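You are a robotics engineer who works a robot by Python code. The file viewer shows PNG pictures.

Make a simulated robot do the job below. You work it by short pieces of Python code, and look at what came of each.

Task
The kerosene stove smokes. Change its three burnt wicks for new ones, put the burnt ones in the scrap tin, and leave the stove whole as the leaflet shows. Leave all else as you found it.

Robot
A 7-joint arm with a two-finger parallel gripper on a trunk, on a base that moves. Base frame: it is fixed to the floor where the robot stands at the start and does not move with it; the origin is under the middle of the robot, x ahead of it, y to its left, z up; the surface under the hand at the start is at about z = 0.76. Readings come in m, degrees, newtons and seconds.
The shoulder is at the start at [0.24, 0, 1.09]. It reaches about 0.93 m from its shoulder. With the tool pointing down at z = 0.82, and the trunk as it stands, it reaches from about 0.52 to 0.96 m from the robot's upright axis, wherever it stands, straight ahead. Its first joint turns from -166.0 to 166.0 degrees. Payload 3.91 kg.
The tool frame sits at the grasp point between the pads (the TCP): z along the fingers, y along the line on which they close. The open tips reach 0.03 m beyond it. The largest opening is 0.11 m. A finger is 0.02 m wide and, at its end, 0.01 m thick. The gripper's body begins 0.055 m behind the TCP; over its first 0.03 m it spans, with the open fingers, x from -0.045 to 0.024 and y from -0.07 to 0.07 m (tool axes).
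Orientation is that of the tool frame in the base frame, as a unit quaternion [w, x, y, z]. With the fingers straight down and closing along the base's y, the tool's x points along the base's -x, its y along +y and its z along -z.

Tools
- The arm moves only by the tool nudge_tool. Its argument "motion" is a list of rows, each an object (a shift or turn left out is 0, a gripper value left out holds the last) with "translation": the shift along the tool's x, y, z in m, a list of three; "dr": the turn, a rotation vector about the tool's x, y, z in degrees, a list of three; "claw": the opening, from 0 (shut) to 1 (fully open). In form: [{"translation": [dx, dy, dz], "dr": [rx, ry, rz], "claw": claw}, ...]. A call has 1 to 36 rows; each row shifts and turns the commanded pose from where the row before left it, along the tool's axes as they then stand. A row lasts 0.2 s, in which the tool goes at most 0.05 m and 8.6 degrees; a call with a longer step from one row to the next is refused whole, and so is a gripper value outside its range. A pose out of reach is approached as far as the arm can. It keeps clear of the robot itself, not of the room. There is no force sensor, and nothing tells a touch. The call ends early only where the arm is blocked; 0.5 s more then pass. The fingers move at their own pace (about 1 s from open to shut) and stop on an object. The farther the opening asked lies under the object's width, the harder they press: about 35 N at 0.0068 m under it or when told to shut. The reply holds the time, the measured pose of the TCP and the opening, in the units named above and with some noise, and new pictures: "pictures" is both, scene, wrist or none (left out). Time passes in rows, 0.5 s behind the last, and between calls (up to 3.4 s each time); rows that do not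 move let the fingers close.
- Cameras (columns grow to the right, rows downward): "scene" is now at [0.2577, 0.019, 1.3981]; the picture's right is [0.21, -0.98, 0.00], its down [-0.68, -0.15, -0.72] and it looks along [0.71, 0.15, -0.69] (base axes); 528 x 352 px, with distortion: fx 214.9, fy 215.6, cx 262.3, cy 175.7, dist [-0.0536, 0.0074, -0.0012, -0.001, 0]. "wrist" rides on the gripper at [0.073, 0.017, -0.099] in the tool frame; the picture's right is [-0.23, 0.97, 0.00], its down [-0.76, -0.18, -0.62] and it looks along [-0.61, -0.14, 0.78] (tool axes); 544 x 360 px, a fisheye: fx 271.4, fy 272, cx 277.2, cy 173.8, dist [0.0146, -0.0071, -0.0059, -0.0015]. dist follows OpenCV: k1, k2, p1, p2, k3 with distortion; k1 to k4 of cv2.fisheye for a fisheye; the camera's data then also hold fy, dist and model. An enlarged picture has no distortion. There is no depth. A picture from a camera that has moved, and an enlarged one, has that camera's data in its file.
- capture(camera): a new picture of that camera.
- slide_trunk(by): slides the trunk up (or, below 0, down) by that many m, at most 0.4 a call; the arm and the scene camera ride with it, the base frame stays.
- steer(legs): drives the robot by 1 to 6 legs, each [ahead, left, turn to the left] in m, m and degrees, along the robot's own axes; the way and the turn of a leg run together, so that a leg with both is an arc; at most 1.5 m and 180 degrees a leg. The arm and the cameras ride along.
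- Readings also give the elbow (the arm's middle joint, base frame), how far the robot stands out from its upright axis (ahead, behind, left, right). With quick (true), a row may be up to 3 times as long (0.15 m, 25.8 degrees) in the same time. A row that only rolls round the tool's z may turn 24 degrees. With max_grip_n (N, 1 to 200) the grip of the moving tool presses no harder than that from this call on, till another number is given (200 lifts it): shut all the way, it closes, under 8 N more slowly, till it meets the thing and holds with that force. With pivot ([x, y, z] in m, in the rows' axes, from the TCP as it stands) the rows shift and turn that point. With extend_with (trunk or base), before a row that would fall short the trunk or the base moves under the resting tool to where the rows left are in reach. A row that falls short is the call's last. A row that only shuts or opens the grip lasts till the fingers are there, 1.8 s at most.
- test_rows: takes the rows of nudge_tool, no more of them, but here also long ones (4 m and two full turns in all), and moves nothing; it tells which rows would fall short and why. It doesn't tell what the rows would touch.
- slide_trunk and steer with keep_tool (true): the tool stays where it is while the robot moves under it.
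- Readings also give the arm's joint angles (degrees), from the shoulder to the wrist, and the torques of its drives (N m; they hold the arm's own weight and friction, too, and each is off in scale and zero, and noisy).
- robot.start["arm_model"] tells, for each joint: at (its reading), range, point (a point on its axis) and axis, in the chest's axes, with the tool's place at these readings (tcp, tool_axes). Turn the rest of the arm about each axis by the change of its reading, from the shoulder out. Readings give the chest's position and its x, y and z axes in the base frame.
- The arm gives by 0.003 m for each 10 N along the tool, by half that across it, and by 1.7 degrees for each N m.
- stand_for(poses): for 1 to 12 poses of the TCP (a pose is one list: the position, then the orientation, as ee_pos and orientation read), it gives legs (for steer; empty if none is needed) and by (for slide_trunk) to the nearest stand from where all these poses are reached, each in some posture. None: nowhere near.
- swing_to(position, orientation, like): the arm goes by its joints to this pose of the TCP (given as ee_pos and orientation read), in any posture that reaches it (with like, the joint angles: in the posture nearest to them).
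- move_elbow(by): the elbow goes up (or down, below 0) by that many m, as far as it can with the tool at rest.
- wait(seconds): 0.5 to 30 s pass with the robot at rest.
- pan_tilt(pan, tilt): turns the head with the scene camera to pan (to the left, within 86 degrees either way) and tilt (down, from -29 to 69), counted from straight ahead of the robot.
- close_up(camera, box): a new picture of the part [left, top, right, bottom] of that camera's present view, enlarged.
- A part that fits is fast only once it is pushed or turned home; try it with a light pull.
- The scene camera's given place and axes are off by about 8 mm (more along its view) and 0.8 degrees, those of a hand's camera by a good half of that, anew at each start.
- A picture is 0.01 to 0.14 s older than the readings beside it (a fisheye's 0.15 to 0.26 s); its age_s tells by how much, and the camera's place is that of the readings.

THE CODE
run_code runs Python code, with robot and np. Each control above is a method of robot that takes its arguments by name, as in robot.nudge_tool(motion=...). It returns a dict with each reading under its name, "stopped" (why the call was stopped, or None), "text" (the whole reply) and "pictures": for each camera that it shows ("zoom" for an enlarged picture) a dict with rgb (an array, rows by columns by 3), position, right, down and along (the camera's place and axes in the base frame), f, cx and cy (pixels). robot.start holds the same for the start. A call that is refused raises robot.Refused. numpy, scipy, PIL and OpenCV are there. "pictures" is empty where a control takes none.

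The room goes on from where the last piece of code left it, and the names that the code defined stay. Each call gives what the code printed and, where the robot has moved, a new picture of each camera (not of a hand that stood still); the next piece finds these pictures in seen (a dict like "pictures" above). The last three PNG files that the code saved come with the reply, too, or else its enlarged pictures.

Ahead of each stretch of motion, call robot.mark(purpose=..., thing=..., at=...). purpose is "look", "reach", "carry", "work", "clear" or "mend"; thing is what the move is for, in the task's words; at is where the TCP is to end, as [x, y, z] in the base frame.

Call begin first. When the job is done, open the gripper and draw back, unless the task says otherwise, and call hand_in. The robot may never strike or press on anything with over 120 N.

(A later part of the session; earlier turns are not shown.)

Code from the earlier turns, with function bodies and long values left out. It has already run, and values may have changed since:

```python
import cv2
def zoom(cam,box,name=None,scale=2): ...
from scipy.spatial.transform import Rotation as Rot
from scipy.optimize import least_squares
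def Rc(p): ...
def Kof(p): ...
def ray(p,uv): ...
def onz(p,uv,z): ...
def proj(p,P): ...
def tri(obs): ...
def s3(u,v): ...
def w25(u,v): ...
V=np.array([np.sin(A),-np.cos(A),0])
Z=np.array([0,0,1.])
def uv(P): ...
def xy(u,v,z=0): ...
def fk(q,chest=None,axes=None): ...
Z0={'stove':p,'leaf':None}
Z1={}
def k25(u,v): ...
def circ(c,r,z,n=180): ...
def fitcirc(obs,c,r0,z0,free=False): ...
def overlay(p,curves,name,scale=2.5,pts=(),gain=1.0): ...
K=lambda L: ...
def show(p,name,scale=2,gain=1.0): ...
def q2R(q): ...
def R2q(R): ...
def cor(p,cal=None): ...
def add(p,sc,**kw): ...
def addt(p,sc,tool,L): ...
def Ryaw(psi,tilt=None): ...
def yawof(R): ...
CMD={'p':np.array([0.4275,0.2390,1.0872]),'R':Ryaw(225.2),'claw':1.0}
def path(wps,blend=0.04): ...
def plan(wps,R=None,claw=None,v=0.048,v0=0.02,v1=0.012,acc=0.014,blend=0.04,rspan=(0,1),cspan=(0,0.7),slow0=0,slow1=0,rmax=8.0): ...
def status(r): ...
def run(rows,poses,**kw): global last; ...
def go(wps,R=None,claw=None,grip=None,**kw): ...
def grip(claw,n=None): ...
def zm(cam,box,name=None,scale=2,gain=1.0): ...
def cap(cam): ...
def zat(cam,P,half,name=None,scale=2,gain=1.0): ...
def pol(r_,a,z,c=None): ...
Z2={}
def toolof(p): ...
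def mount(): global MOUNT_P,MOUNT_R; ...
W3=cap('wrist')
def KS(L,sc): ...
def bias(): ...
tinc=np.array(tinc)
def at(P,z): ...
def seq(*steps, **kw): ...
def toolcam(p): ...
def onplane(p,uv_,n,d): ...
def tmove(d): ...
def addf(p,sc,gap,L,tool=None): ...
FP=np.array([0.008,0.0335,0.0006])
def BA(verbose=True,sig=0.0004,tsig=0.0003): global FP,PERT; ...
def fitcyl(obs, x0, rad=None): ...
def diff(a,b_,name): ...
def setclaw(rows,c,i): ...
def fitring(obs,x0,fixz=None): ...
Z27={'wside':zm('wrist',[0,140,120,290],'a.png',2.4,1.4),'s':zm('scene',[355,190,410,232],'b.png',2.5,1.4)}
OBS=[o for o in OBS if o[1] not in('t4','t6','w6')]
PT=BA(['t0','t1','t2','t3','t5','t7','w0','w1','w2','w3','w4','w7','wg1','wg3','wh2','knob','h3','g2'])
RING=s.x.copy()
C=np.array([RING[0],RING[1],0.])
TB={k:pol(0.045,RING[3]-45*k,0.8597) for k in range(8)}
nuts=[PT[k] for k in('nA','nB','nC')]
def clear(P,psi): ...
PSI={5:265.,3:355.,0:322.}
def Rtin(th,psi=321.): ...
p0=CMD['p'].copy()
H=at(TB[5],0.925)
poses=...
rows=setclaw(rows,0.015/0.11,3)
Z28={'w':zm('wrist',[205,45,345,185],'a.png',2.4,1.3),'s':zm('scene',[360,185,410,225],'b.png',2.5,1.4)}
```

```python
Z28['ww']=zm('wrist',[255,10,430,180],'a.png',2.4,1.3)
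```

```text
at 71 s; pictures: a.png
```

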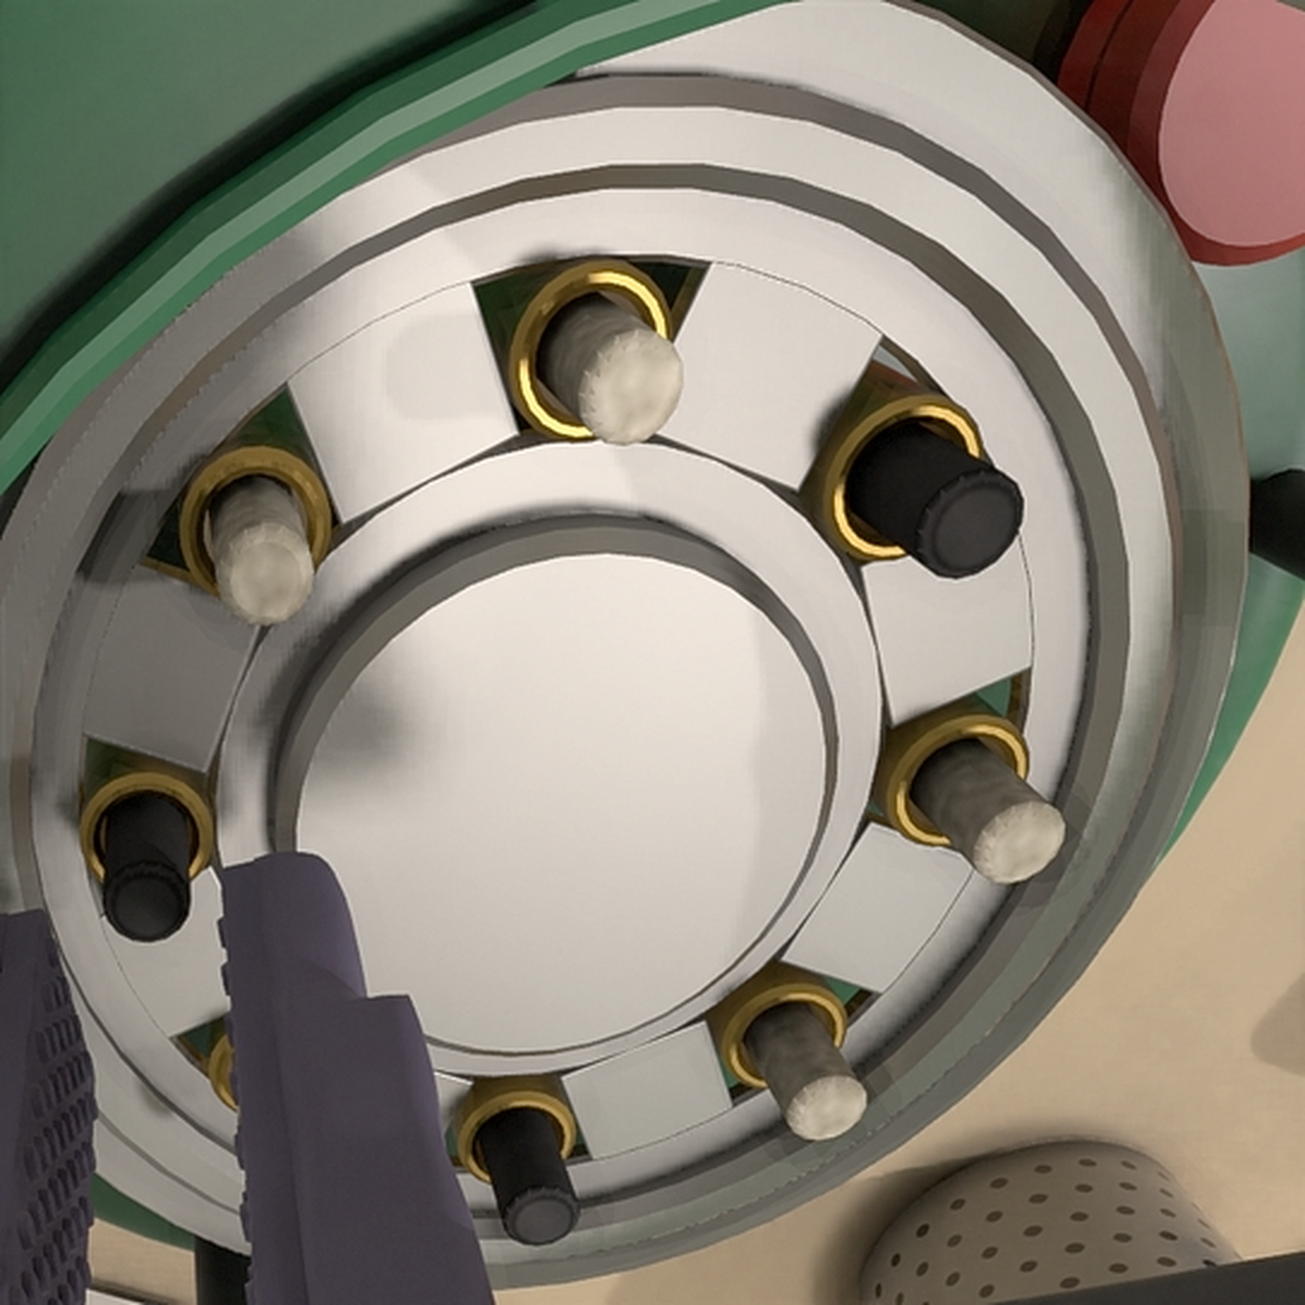

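```python
WT={k:at(TB[k],0.8755) for k in range(8)}
def pnp(p,sc,tubes={},tops={},free_rot=True,ret=False):
    tw=toolcam(p);P=np.array([TB[k] for k in tubes]+[WT[k] for k in tops]);q=KS(list(tubes.values())+list(tops.values()),sc);d=ray(tw,q)
    p0_,R0_=toolof(p)
    def res(x):
        R=Rot.from_rotvec(x[3:]).as_matrix()@R0_;L=(P-x[:3])@R-tw['position']
        return np.r_[np.cross(L,d).ravel()*1000/0.15,np.degrees(x[3:])/0.15]
    s=least_squares(res,np.r_[p0_,0,0,0],x_scale=0.001);R=Rot.from_rotvec(s.x[3:]).as_matrix()@R0_
    print('pnp tool',s.x[:3],'-cmd',np.round((s.x[:3]-CMD['p'])*1000,2),'-camtool',np.round((s.x[:3]-p0_)*1000,2),'drot',np.degrees(s.x[3:]).round(2),'res',np.round(np.linalg.norm(s.fun[:-3].reshape(-1,3),axis=1)*0.15,2))
    return s.x[:3],R
tb={5:(147,829),6:(256,523),7:(592,351),0:(904,477),1:(962,779),2:(787,1036),3:(520,1135)}
wt={5:(146,902),6:(265,577),7:(631,388),0:(968,524),1:(1018,842),2:(826,1107),3:(541,1215)}
pt,Rt=pnp(Z28['ww'],2.4,tb,wt)
print('wick top in tool',Rt.T@(WT[5]-pt)*1000,'tube',Rt.T@(TB[5]-pt)*1000)
tw=toolcam(Z28['w']);zt_=(Rt.T@(WT[5]-pt))[2]
print('direct',onz(tw,KS([(672,695),(609,695),(736,695)],2.4),zt_)*1000,'tube',onz(tw,KS([(672,592),(576,592),(770,592),(596,597),(748,597)],2.4),zt_+0.0158)*1000,'pads',onz(tw,KS([(527,707),(780,649)],2.4),FP[1])*1000)
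add(Z28['ww'],2.4,**{'t%d'%k:v for k,v in tb.items()});add(Z28['ww'],2.4,**{'w%d'%k:v for k,v in wt.items()})
add(Z28['s'],2.5,t3=(261,475),t4=(477,486),t5=(684,615),w3=(297,412),w4=(514,426),w6=(807,744))
```

```text
pnp tool [1.0554 0.0838 0.9262] -cmd [-0.89 -0.11  1.16] -camtool [-1.23  0.48 -0.13] drot [ 0.2  -0.24 -0.05] res [0.57 0.31 0.06 0.1  0.25 0.2  0.43 0.39 0.29 0.12 0.2  0.25 0.22 0.37]
wick top in tool [ 0.1544 -0.621  50.66  ] tube [ 0.2621 -0.5421 66.4595]
direct [[-0.0845 -0.7755 50.66  ]
 [ 0.9725 -5.2336 50.66  ]
 [-1.1585  3.754  50.66  ]] tube [[ 0.8354 -0.5317 66.46  ]
 [ 2.5586 -7.8033 66.46  ]
 [-0.9241  6.8929 66.46  ]
 [ 1.8013 -6.3915 66.46  ]
 [-0.9314  5.1396 66.46  ]] pads [[ 9.4705 -8.2004 33.5201]
 [ 9.6408  8.5688 33.5201]]
at 71 s; pictures: none, as the robot has not moved
```

```python
def posed(p,pt,Rt):
    q=toolcam(p);R=Rt@Rc(q);q=dict(q);q['position']=pt+Rt@q['position'];q['right'],q['down'],q['along']=R[:,0],R[:,1],R[:,2];return q
w=posed(Z28['ww'],pt,Rt);ws=cor(Z27['wside']);s=cor(Z28['s'])
print('boss top',fitcirc([(w,KS([(297,830),(420,620),(610,553),(780,640),(826,760),(700,988),(500,1052)],2.4)),(ws,KS([(500,548),(345,600),(760,625),(845,720),(760,766)],2.4)),(s,K([(420,526),(290,570),(620,635),(667,740)]))],C,0.028,0.862))
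print('rib1 inner edge',fitcirc([(w,KS([(670,188),(900,262),(1060,430),(1100,650),(1040,880),(330,262)],2.4))],C,0.058,0.858))
print('rib1 b',fitcirc([(w,KS([(700,163),(930,240),(1090,420),(1130,640),(330,245)],2.4))],C,0.058,0.858))
print('outer edge',fitcirc([(w,KS([(1060,80),(1200,270),(1250,520),(1190,800),(1000,1080),(700,1260)],2.4))],C,0.075,0.858))
overlay(ws,[circ(C,0.028,0.862),circ(C,0.058,0.858),circ(C,0.075,0.857)],'a.png',2.4,gain=1.4)
```

```text
boss top (array([0.0284, 0.8649]), array([ 0.1, -0.3,  0. , -0.6, -0.1, -0.2,  0.4, -1. ,  1.1,  1.5, -1. , -1. ,  0.2, -0.9,  0.5,  1.4]))
rib1 inner edge (array([0.058 , 0.8597]), array([-0.3, -0.9, -0.3, -0.3,  0.7,  1.2]))
rib1 b (array([0.06  , 0.8605]), array([-0.3, -0.4, -0. ,  0.2,  0.6]))
outer edge (array([0.0728, 0.8588]), array([ 0.7, -0. , -0.7, -0.9,  0.3,  0.6]))
at 71 s; pictures: a.png
```

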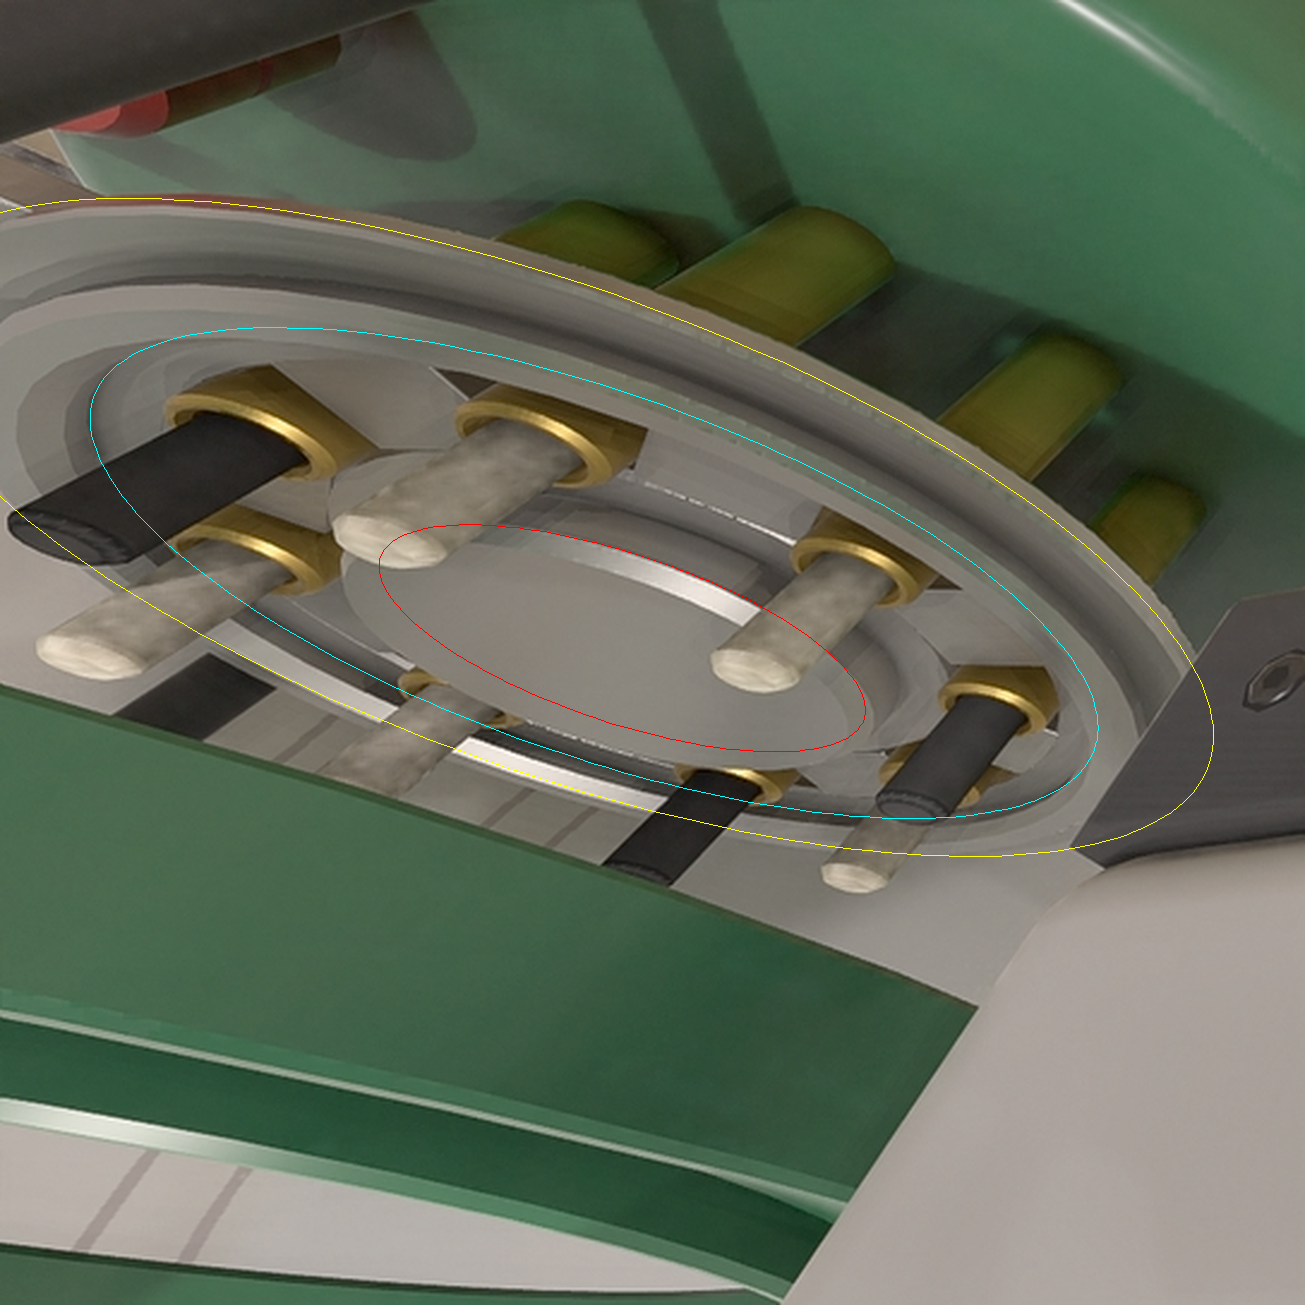

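```python
r=go([tmove([0.0002,-0.0009,0.008]),tmove([0.0002,-0.0009,0.0258])],v=0.009,v0=0.008,v1=0.004,blend=0.004);b=bias()
wa=zm('wrist',[205,45,345,185],'c.png',2,1.3)
assert abs(b[2])<0.003
r=grip(0.0);b=bias()
wg=zm('wrist',[205,45,345,185]);WG={5:dict(p=CMD['p'].copy(),w=wg,cam=toolof(wg)[0])}
robot.mark(purpose='work',thing='first burnt wick',at=[float(x) for x in at(CMD['p'],1.09)])
r=go([CMD['p']+Z*0.0025],v=0.003,v0=0.003,v1=0.003);b=bias()
wb=zm('wrist',[205,45,345,185],'a.png',2,1.3);diff(wg,wb,'b.png')
```

```text
t 72.2 pos [1.0566 0.0853 0.8986] err mm [-0.6  1.6 -0.6] rot err [ 0.15 -0.17  0.06] yaw 265.1 gap 0.0152 stopped None
  q [68.3, 89.3, -96.8, 74.6, 91.3, -83.2, -33.5] tq [-0.19, 17.65, 7.75, -0.25, -0.08, -0.14, -0.12] elbow uv [0.3751 0.7395] 1.1489 chest z 1.1544
cam-tool [1.0559 0.0852 0.8999] bias mm [-1.3  1.5  0.7] rot [0.18 0.14 0.04]
t 72.9 pos [1.0566 0.0852 0.8986] err mm [-0.6  1.5 -0.6] rot err [ 0.24 -0.09  0.06] yaw 265.1 gap 0.0075 stopped None
  q [68.3, 89.3, -96.8, 74.6, 91.3, -83.2, -33.5] tq [-0.34, 18.09, 7.91, -0.16, -0.04, -0.16, -0.07] elbow uv [0.3748 0.7367] 1.1474 chest z 1.1544
cam-tool [1.0558 0.0852 0.8998] bias mm [-1.4  1.5  0.6] rot [0.18 0.15 0.04]
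t 73.5 pos [1.0566 0.0841 0.901 ] err mm [-0.6  0.4 -0.7] rot err [ 0.15 -0.17  0.06] yaw 265.1 gap 0.0075 stopped None
  q [68.4, 89.5, -96.6, 74.7, 91.4, -83.4, -33.5] tq [-0.2, 18.29, 8.12, 0.13, 0.03, -0.26, -0.06] elbow uv [0.3719 0.737 ] 1.1488 chest z 1.1544
cam-tool [1.0563 0.0846 0.9025] bias mm [-0.9  0.9  0.8] rot [0.2  0.   0.02]
at 73 s; pictures: scene, wrist, c.png, a.png, b.png
```

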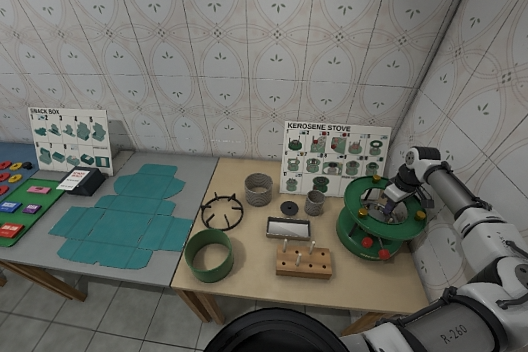

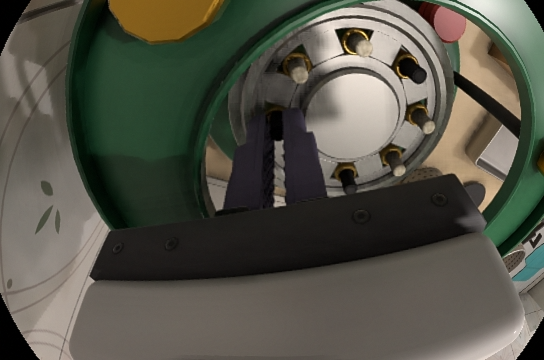

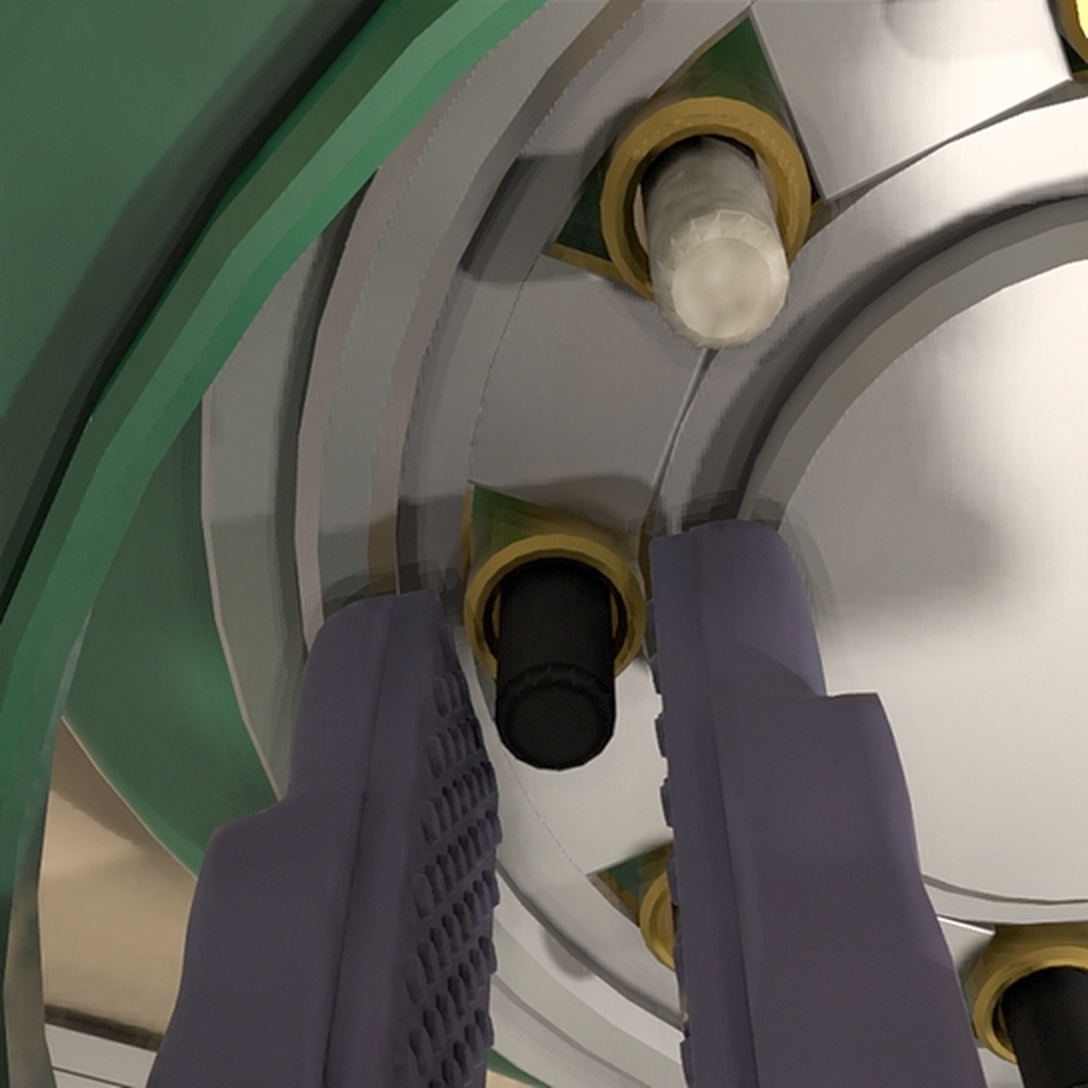

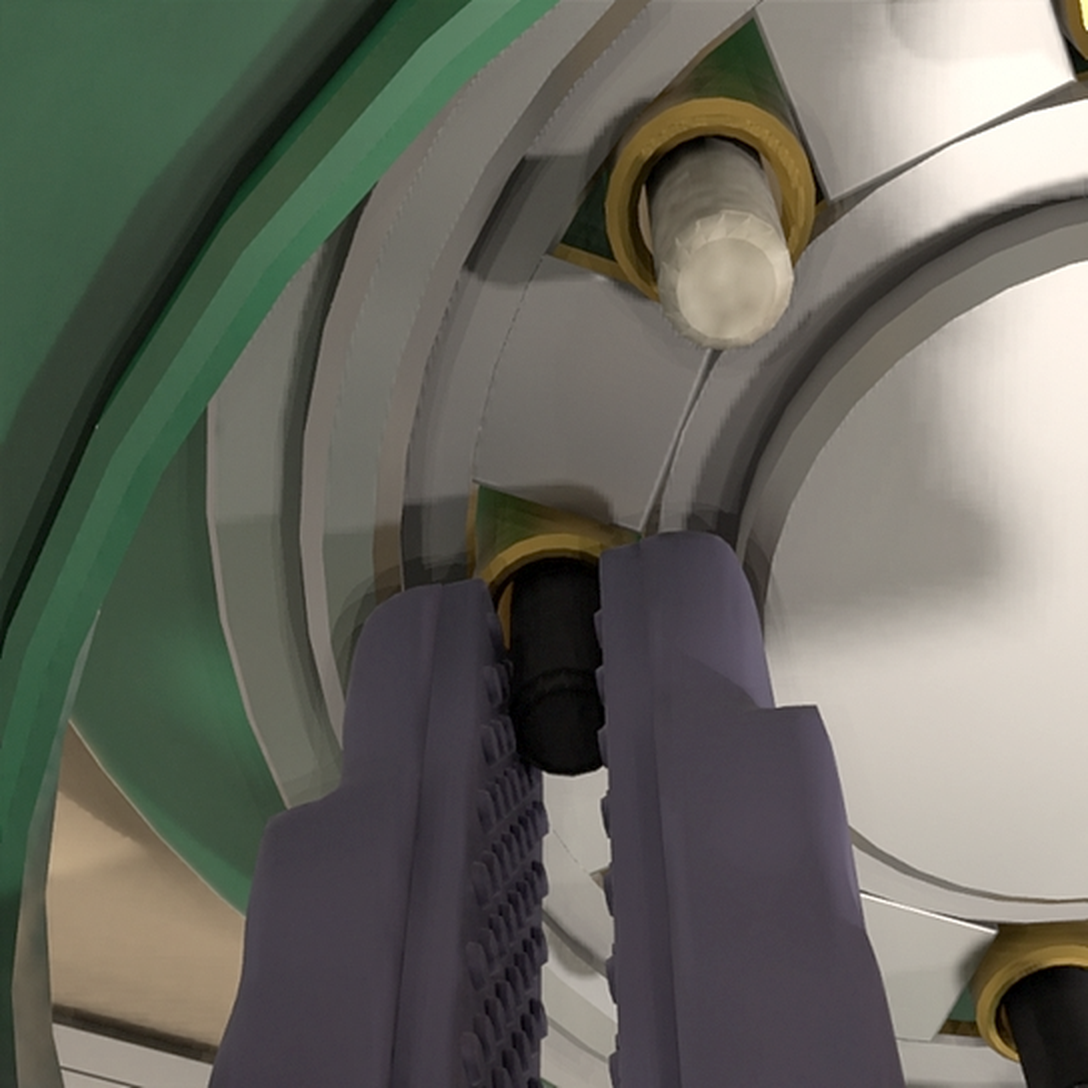

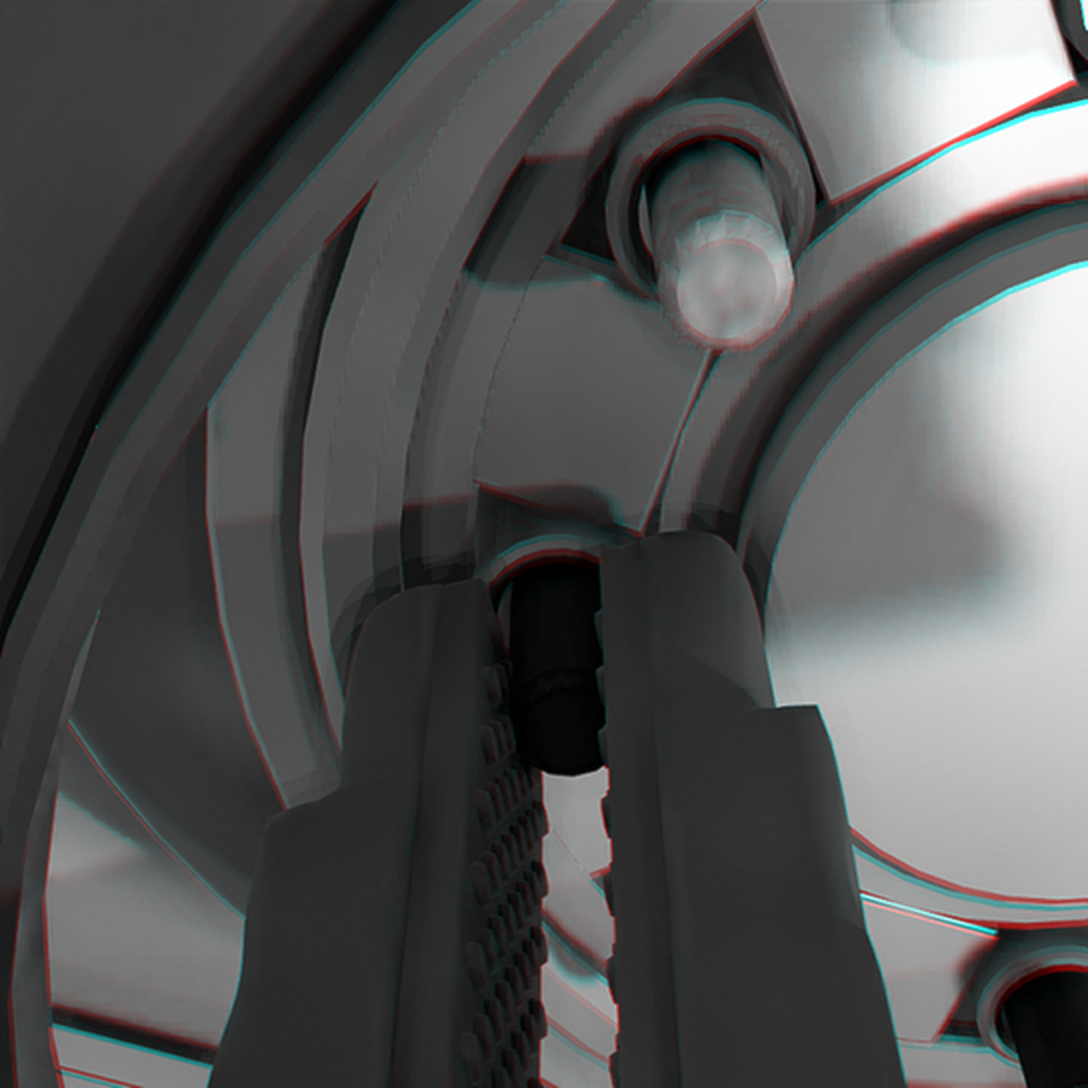

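```python
wc=zm('wrist',[205,45,345,185]);print(wc['age_s'],wb['age_s'],wc['position'],wb['position'])
def shift(a,b_,box):
    A_=cv2.cvtColor(a['rgb'],cv2.COLOR_RGB2GRAY).astype(np.float32);B_=cv2.cvtColor(b_['rgb'],cv2.COLOR_RGB2GRAY).astype(np.float32)
    l,t,r_,b2=box;W=np.eye(2,3,dtype=np.float32)
    cc,W=cv2.findTransformECC(A_[t:b2,l:r_],B_[t:b2,l:r_],W,cv2.MOTION_TRANSLATION,(3,100,1e-5));return np.round(W[:,2],2),round(cc,3)
print(shift(wb,wc,(280,30,430,190)),shift(wg,wc,(280,30,430,190)),shift(wa,wg,(280,30,430,190)))
TH=55
def tinpose(u,th=TH,psi=321.,vend=0.494,L=0.135):
    R=Rtin(th,psi);end=xy(u,vend,0.757+0.002+0.0045+0.003);return end-R[:,2]*L,R
PTn,RTn=tinpose(0.675)
print(uv(PTn),PTn[2])
p0=CMD['p'].copy()
wps=[at(p0,1.125),at(p0+(PTn-p0)*0.55,1.10),at(PTn,0.96),PTn+Z*0.012]
rows,poses=plan(wps,RTn,blend=[0.03,0.08,0.05],v0=0.012,slow0=0.03,v1=0.01,rspan=(0.33,0.93))
print(len(rows),robot.test_rows(motion=rows)['text'])
print(np.array([np.r_[uv(p),p[2],uv(p+R[:,2]*0.135),(p+R[:,2]*0.135)[2],uv(p-R[:,2]*0.205),(p-R[:,2]*0.205)[2]] for p,R in poses]))
```

```text
0.208 0.208 [1.0332 0.0127 1.0003] [1.0332 0.0127 1.0003]
(array([-0.  , -0.01], dtype=float32), 1.0) (array([-0.34, -2.73], dtype=float32), 0.997) (array([2.64, 3.05], dtype=float32), 0.998)
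[0.675  0.3834] 0.8439328189073911
20 every row is in reach
[[0.7303 0.7689 0.9135 0.7303 0.7689 0.7785 0.7303 0.7689 1.1185]
 [0.7303 0.7689 0.9254 0.7303 0.7689 0.7904 0.7303 0.7689 1.1304]
 [0.7303 0.7689 0.939  0.7303 0.7689 0.804  0.7303 0.7689 1.144 ]
 [0.7303 0.7689 0.9647 0.7303 0.7689 0.8297 0.7303 0.7689 1.1697]
 [0.7303 0.7689 1.0039 0.7303 0.7689 0.8689 0.7303 0.7689 1.2089]
 [0.7303 0.7689 1.0512 0.7303 0.7689 0.9162 0.7303 0.7689 1.2562]
 [0.7303 0.7688 1.0985 0.7303 0.7688 0.9635 0.7303 0.7688 1.3035]
 [0.7256 0.7358 1.1211 0.7256 0.7358 0.9861 0.7256 0.7358 1.3261]
 [0.7191 0.6907 1.1158 0.7133 0.7028 0.9814 0.7278 0.6723 1.3198]
 [0.7126 0.6457 1.1105 0.7022 0.6706 0.9782 0.7285 0.6079 1.3113]
 [0.7062 0.601  1.103  0.6924 0.6388 0.9742 0.7272 0.5436 1.2987]
 [0.7001 0.5581 1.0885 0.6842 0.6087 0.9644 0.7241 0.4812 1.277 ]
 [0.6943 0.5182 1.0669 0.6779 0.5813 0.9487 0.7193 0.4224 1.2464]
 [0.6891 0.4819 1.0395 0.6736 0.5569 0.9283 0.7128 0.3682 1.2084]
 [0.6841 0.4465 1.0109 0.6708 0.5325 0.9077 0.7042 0.316  1.1677]
 [0.6791 0.4117 0.9817 0.6694 0.5076 0.8873 0.6937 0.266  1.1252]
 [0.6757 0.3883 0.943  0.671  0.493  0.858  0.6828 0.2292 1.0722]
 [0.675  0.3834 0.9011 0.675  0.494  0.8237 0.675  0.2155 1.0187]
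 [0.675  0.3834 0.8717 0.675  0.494  0.7943 0.675  0.2155 0.9893]
 [0.675  0.3834 0.8559 0.675  0.494  0.7785 0.675  0.2155 0.9735]]
at 73 s; pictures: scene, wrist, 254_zoom.png
```

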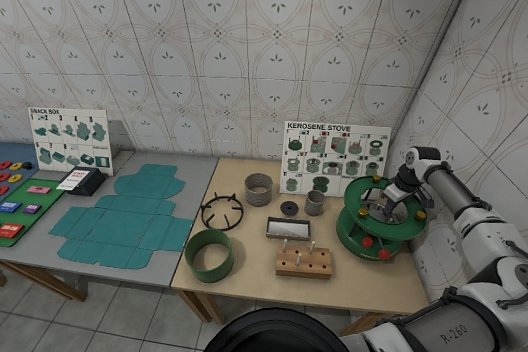

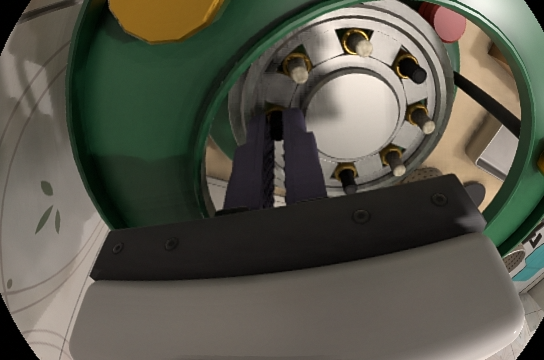

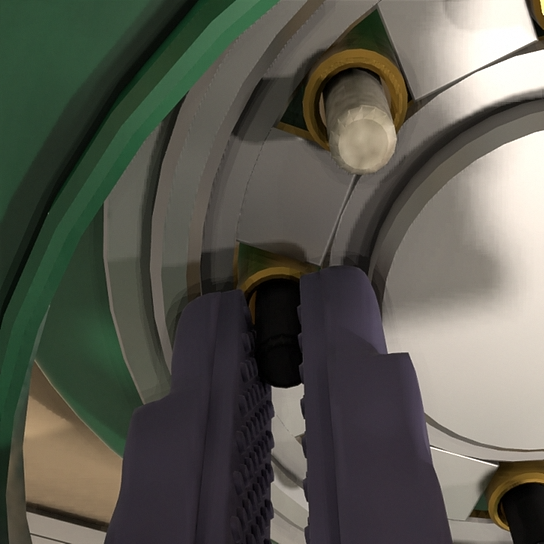

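```python
def hold(rows,poses,n=1): return rows+[{'translation':[0,0,0]}]*n,poses+[poses[-1]]*n
robot.mark(purpose='carry',thing='first burnt wick',at=[float(x) for x in PTn])
rows,poses=plan(wps,RTn,blend=[0.03,0.08,0.05],v0=0.016,slow0=0.06,v1=0.01,rspan=(0.33,0.93))
r=run(*hold(rows,poses));b=bias()
Z29={'w':zm('wrist',[200,0,350,150],'a.png',2,1.3),'s':zm('scene',[240,185,330,250],'b.png',2.5,1.3)}
```

```text
t 78.0 pos [0.7227 0.2854 0.8556] err mm [-0.1  2.1 -0.3] rot err [-0.07 -0.06  0.12] yaw 321.1 gap 0.0075 stopped None
  q [12.1, 100.7, -128.2, 102.3, 84.8, -105.1, -8.6] tq [0.06, 16.31, 6.12, -0.8, -0.17, -1.09, -0.1] elbow uv [0.5905 0.4831] 1.2005 chest z 1.1549
cam-tool [0.7226 0.2843 0.8565] bias mm [-0.2  1.   0.5] rot [-0.02 -0.06  0.11]
at 78 s; pictures: scene, wrist, a.png, b.png
```

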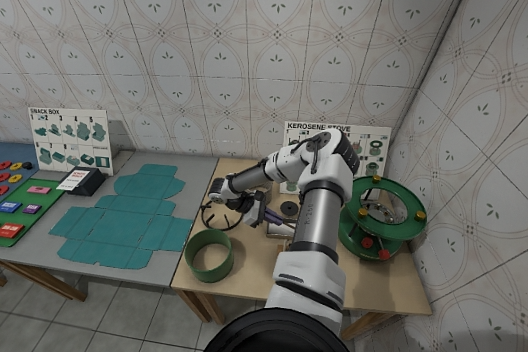

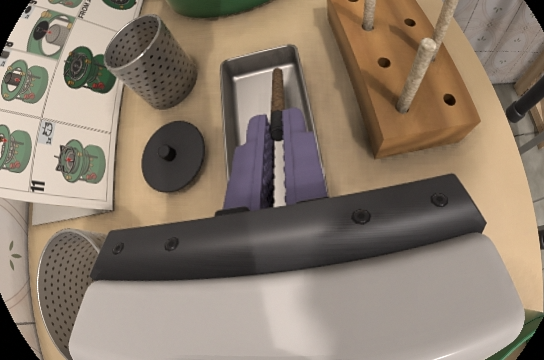

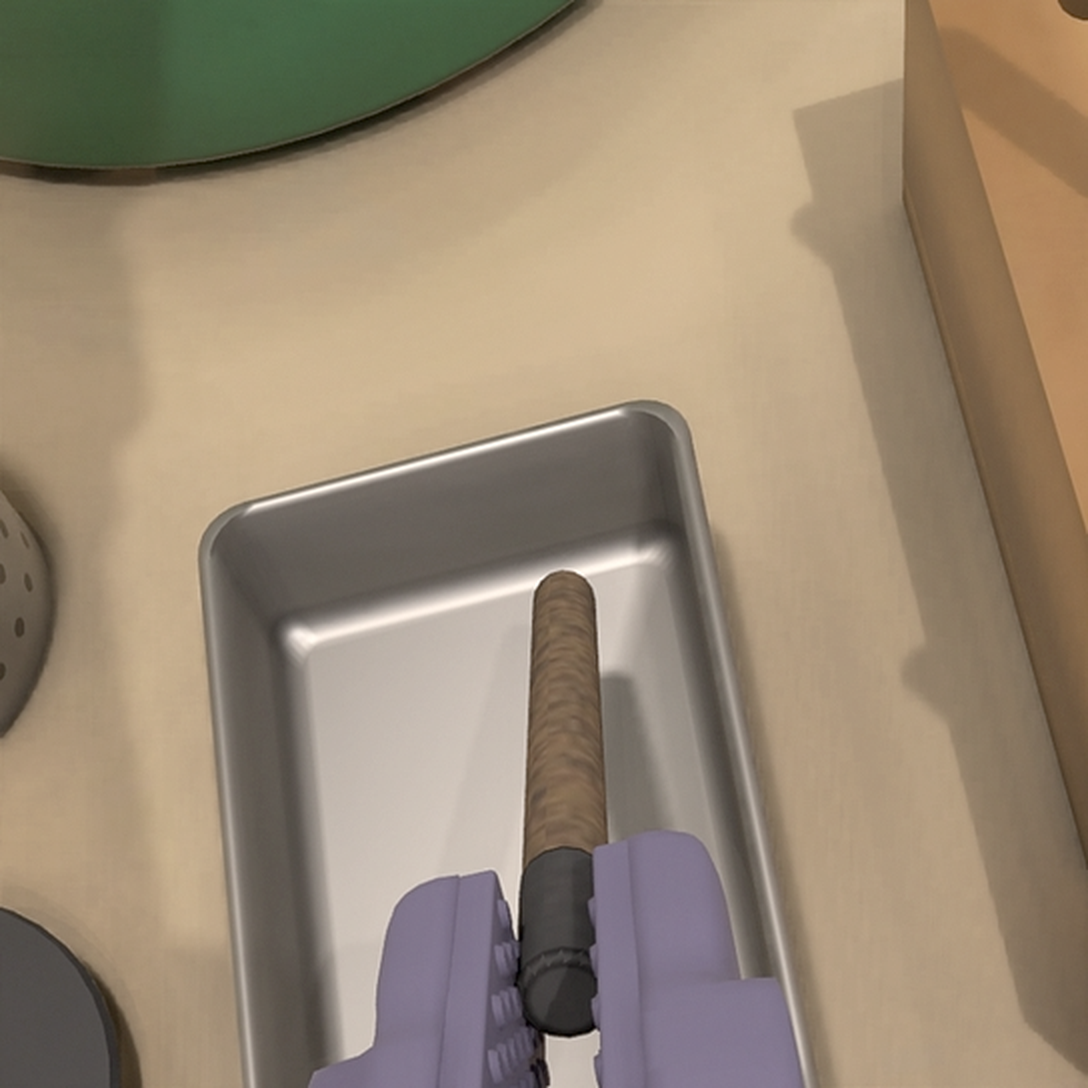

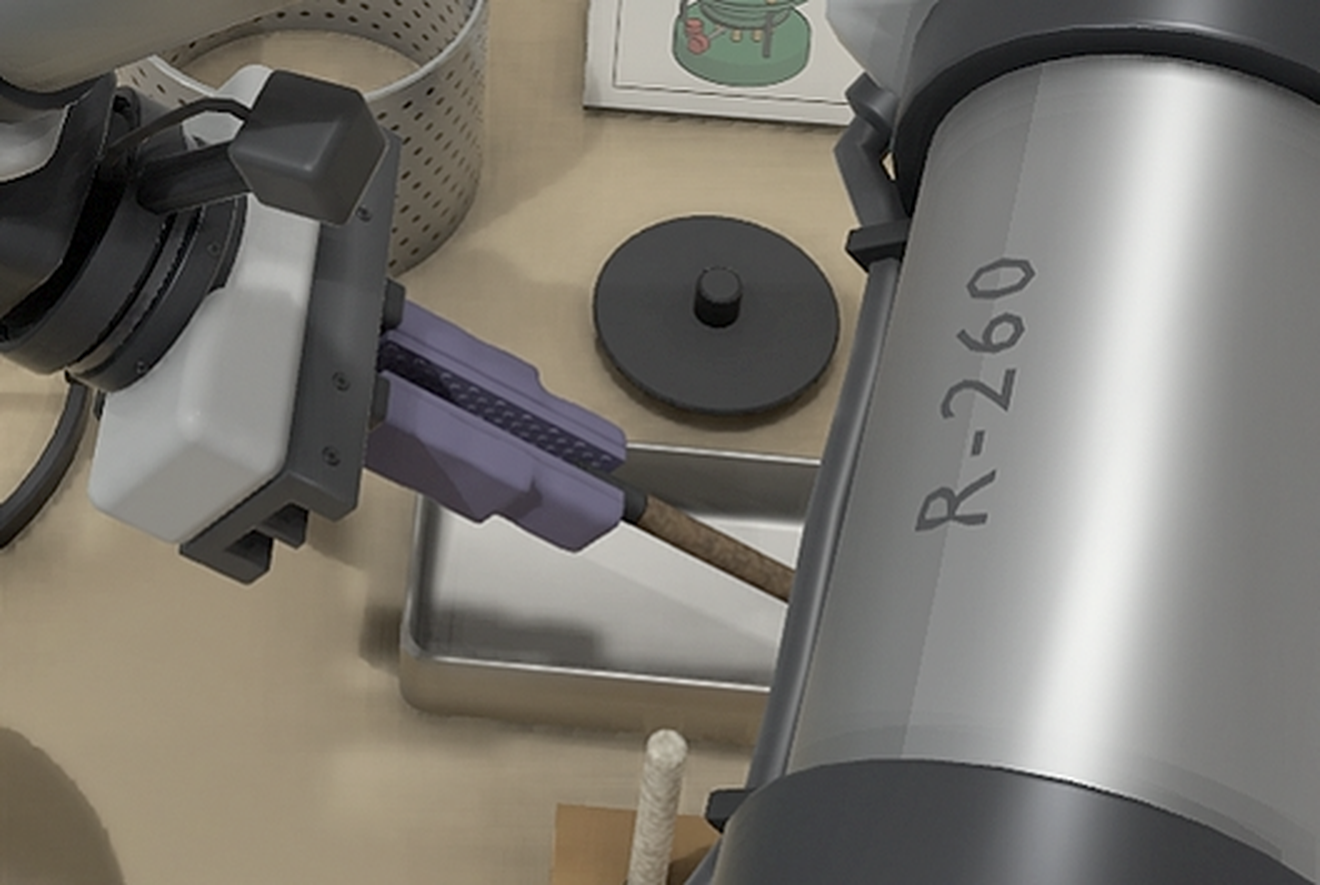

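```python
tw=toolcam(Z29['w'])
print('end',onplane(tw,KS([(563,571)],2),[1,0,0],0.004)*1000)
def wickaxis(p,sc,L,Rr,rad=0.0045):
    # centre points of a rod from its left/right silhouette pairs, range from its width
    t=toolcam(p);o=[]
    dl,dr=ray(t,KS(L,sc)),ray(t,KS(Rr,sc))
    n1=np.cross(dl[0],dl[-1]);n2=np.cross(dr[0],dr[-1]);n1/=np.linalg.norm(n1);n2/=np.linalg.norm(n2)
    a=np.cross(n1,n2);a/=np.linalg.norm(a);return a*np.sign(a[2])
print('axis',wickaxis(Z29['w'],2,[(532,605),(523,850)],[(595,605),(608,835)]))
s=cor(Z29['s']);tp=toolof(Z29['w'])
P=onplane(s,K([(630,502),(790,587)]),tp[1][:,1],tp[1][:,1]@tp[0]);print('scene axis pts in tool',(P-tp[0])@tp[1]*1000)
Z29['wb']=zm('wrist',[340,0,490,150],'a.png',2.4,1.2)
Z29['sb']=zm('scene',[265,225,325,270],'b.png',2.5,1.2)
```

```text
end [[  4.       0.9197 136.9331]]
axis [0.0028 0.0012 1.    ]
scene axis pts in tool [[-1.0804 -0.     38.8694]
 [-2.4088  0.     93.4594]]
at 78 s; pictures: a.png, b.png
```

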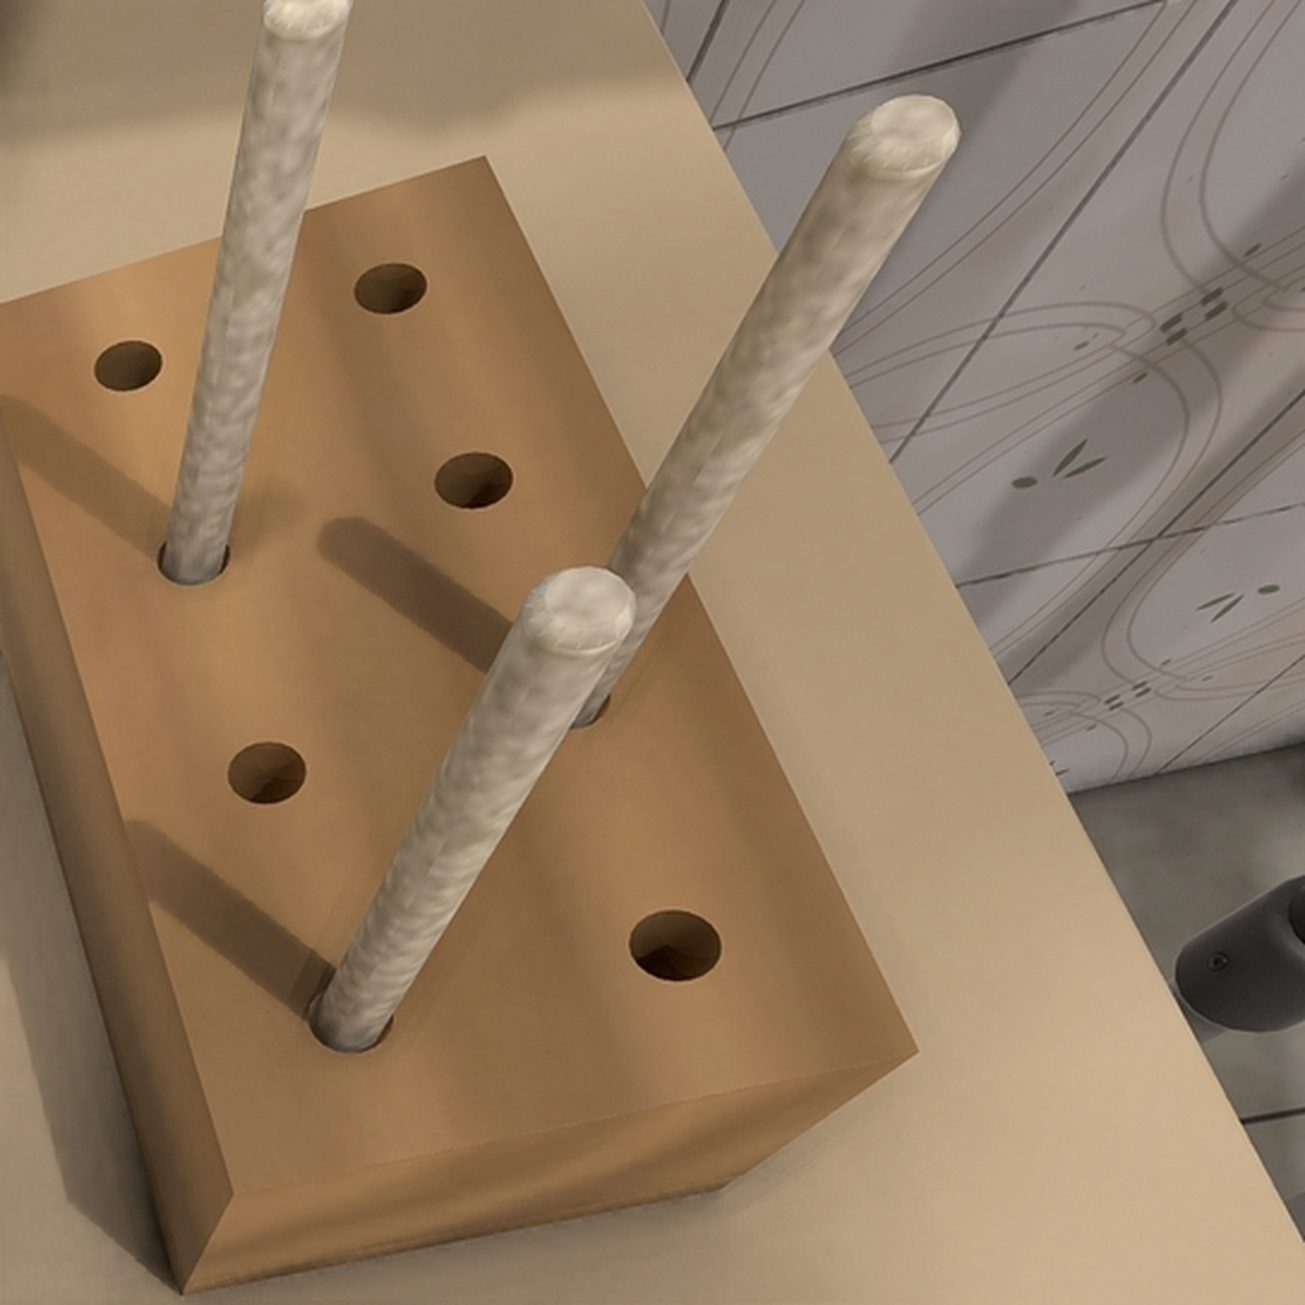

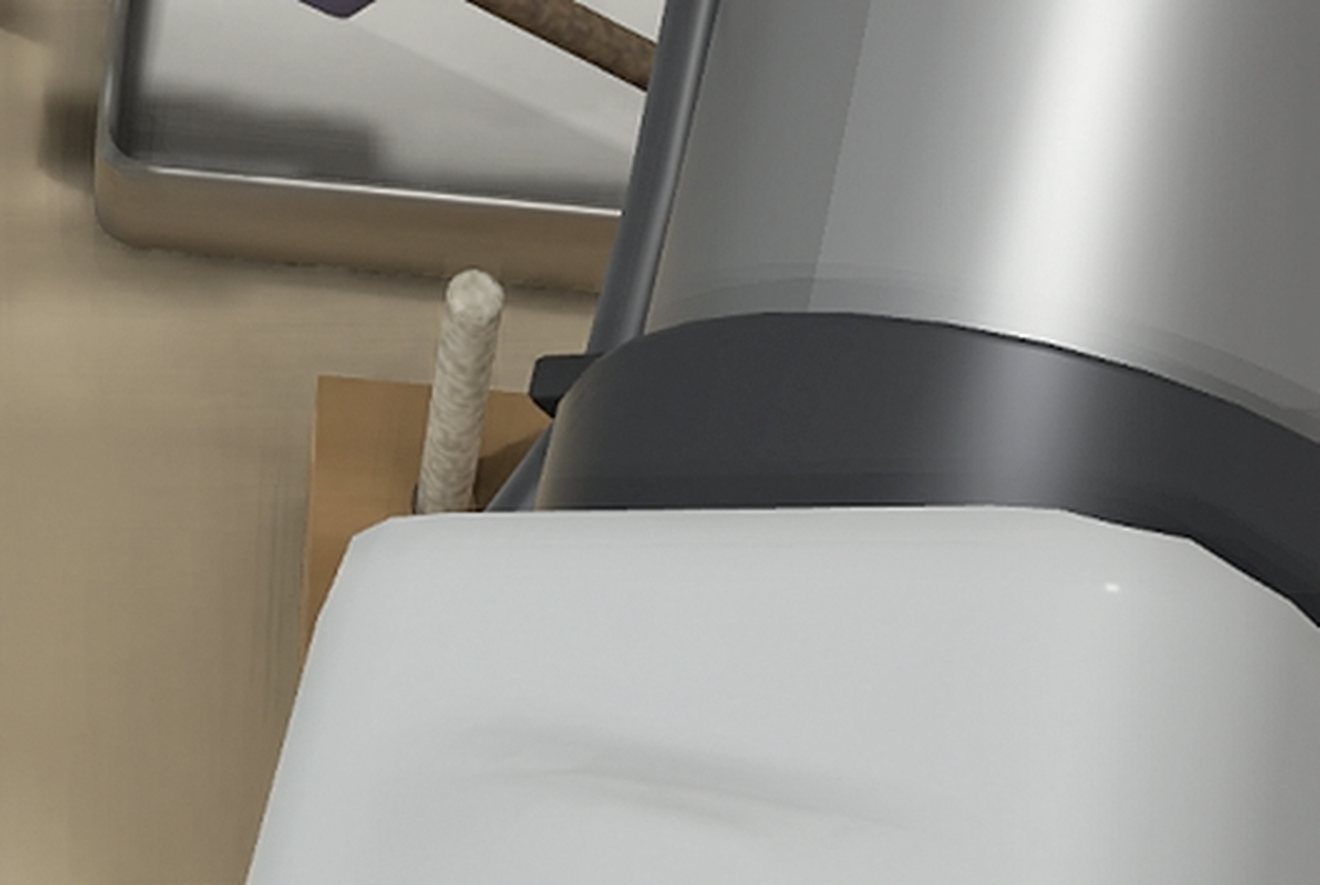

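```python
add(Z29['wb'],2.4,wg1=(582,606),wh2=(906,134),wg3=(307,3),g1=(350,1021),g2=(267,773),g3=(194,560),g4=(128,366),h1=(675,945),h3=(474,480),h4=(390,288))
add(Z0['block'],2.5,g1=(399,467));add(Z2['sblock'],2.5,g1=(425,477),g3=(731,501),h2=(581,641));add(Z2['wblock'],2,g1=(894,214),g3=(528,475),h2=(587,120))
def tn(n): return tri([(cor(p),q) for p,k,q in OBS if k==n])
for n in ('wg1','g1','wh2','h2','wg3','g3','g2','h3'): X,e=tn(n);PT[n]=X;print(n,X,np.round(np.array(e)*1000,1))
r=seq(('go',[PTn-Z*0.0005],None,None,dict(v=0.006,v0=0.006,v1=0.004)),('hold',1));b=bias()
robot.mark(purpose='clear',thing='first burnt wick',at=[float(x) for x in PTn])
r=seq(('claw',0.017/0.11),('hold',2))
Z30={'w':zm('wrist',[190,10,360,200],'a.png',2,1.3)}
```

```text
wg1 [0.6988 0.1905 0.872 ] [1.  1.4 0.1 2.3]
g1 [0.6988 0.1903 0.8018] [2.4 0.5 1.1 1.4]
wh2 [0.706  0.1319 0.8711] [0.3 0.7 0.8 1.6 2.3]
h2 [0.7053 0.1315 0.8012] [0.2 0.1 0.6 0.6]
wg3 [0.7647 0.1389 0.8709] [0.9 0.9 1.6]
g3 [0.7648 0.1387 0.8022] [1.2 0.5 1. ]
g2 [0.7317 0.1645 0.8025] [0.7 1.1 0.5 2. ]
h3 [0.7389 0.1057 0.8016] [0.2 0.7 0.5 1.1 2.2]
t 78.9 pos [0.7243 0.2858 0.8445] err mm [1.5 2.5 1.1] rot err [0.02 0.02 0.01] yaw 321.0 gap 0.0075 stopped None
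  q [11.8, 99.3, -129.0, 101.4, 83.8, -104.6, -8.4] tq [-0.55, 15.87, 5.51, -0.57, -0.27, -1.07, -0.05] elbow uv [0.591  0.4812] 1.1893 chest z 1.1549
cam-tool [0.7225 0.2839 0.8452] bias mm [-0.3  0.6  1.8] rot [-0.07  0.02  0.09]
t 80.1 pos [0.7242 0.2859 0.8446] err mm [1.4 2.6 1.2] rot err [-0.07 -0.06  0.12] yaw 321.1 gap 0.0168 stopped None
  q [11.8, 99.3, -128.9, 101.4, 83.8, -104.6, -8.4] tq [-0.41, 15.69, 5.61, -1.17, -0.17, -1.15, -0.04] elbow uv [0.591  0.4812] 1.1893 chest z 1.1549
at 80 s; pictures: scene, wrist, a.png
```

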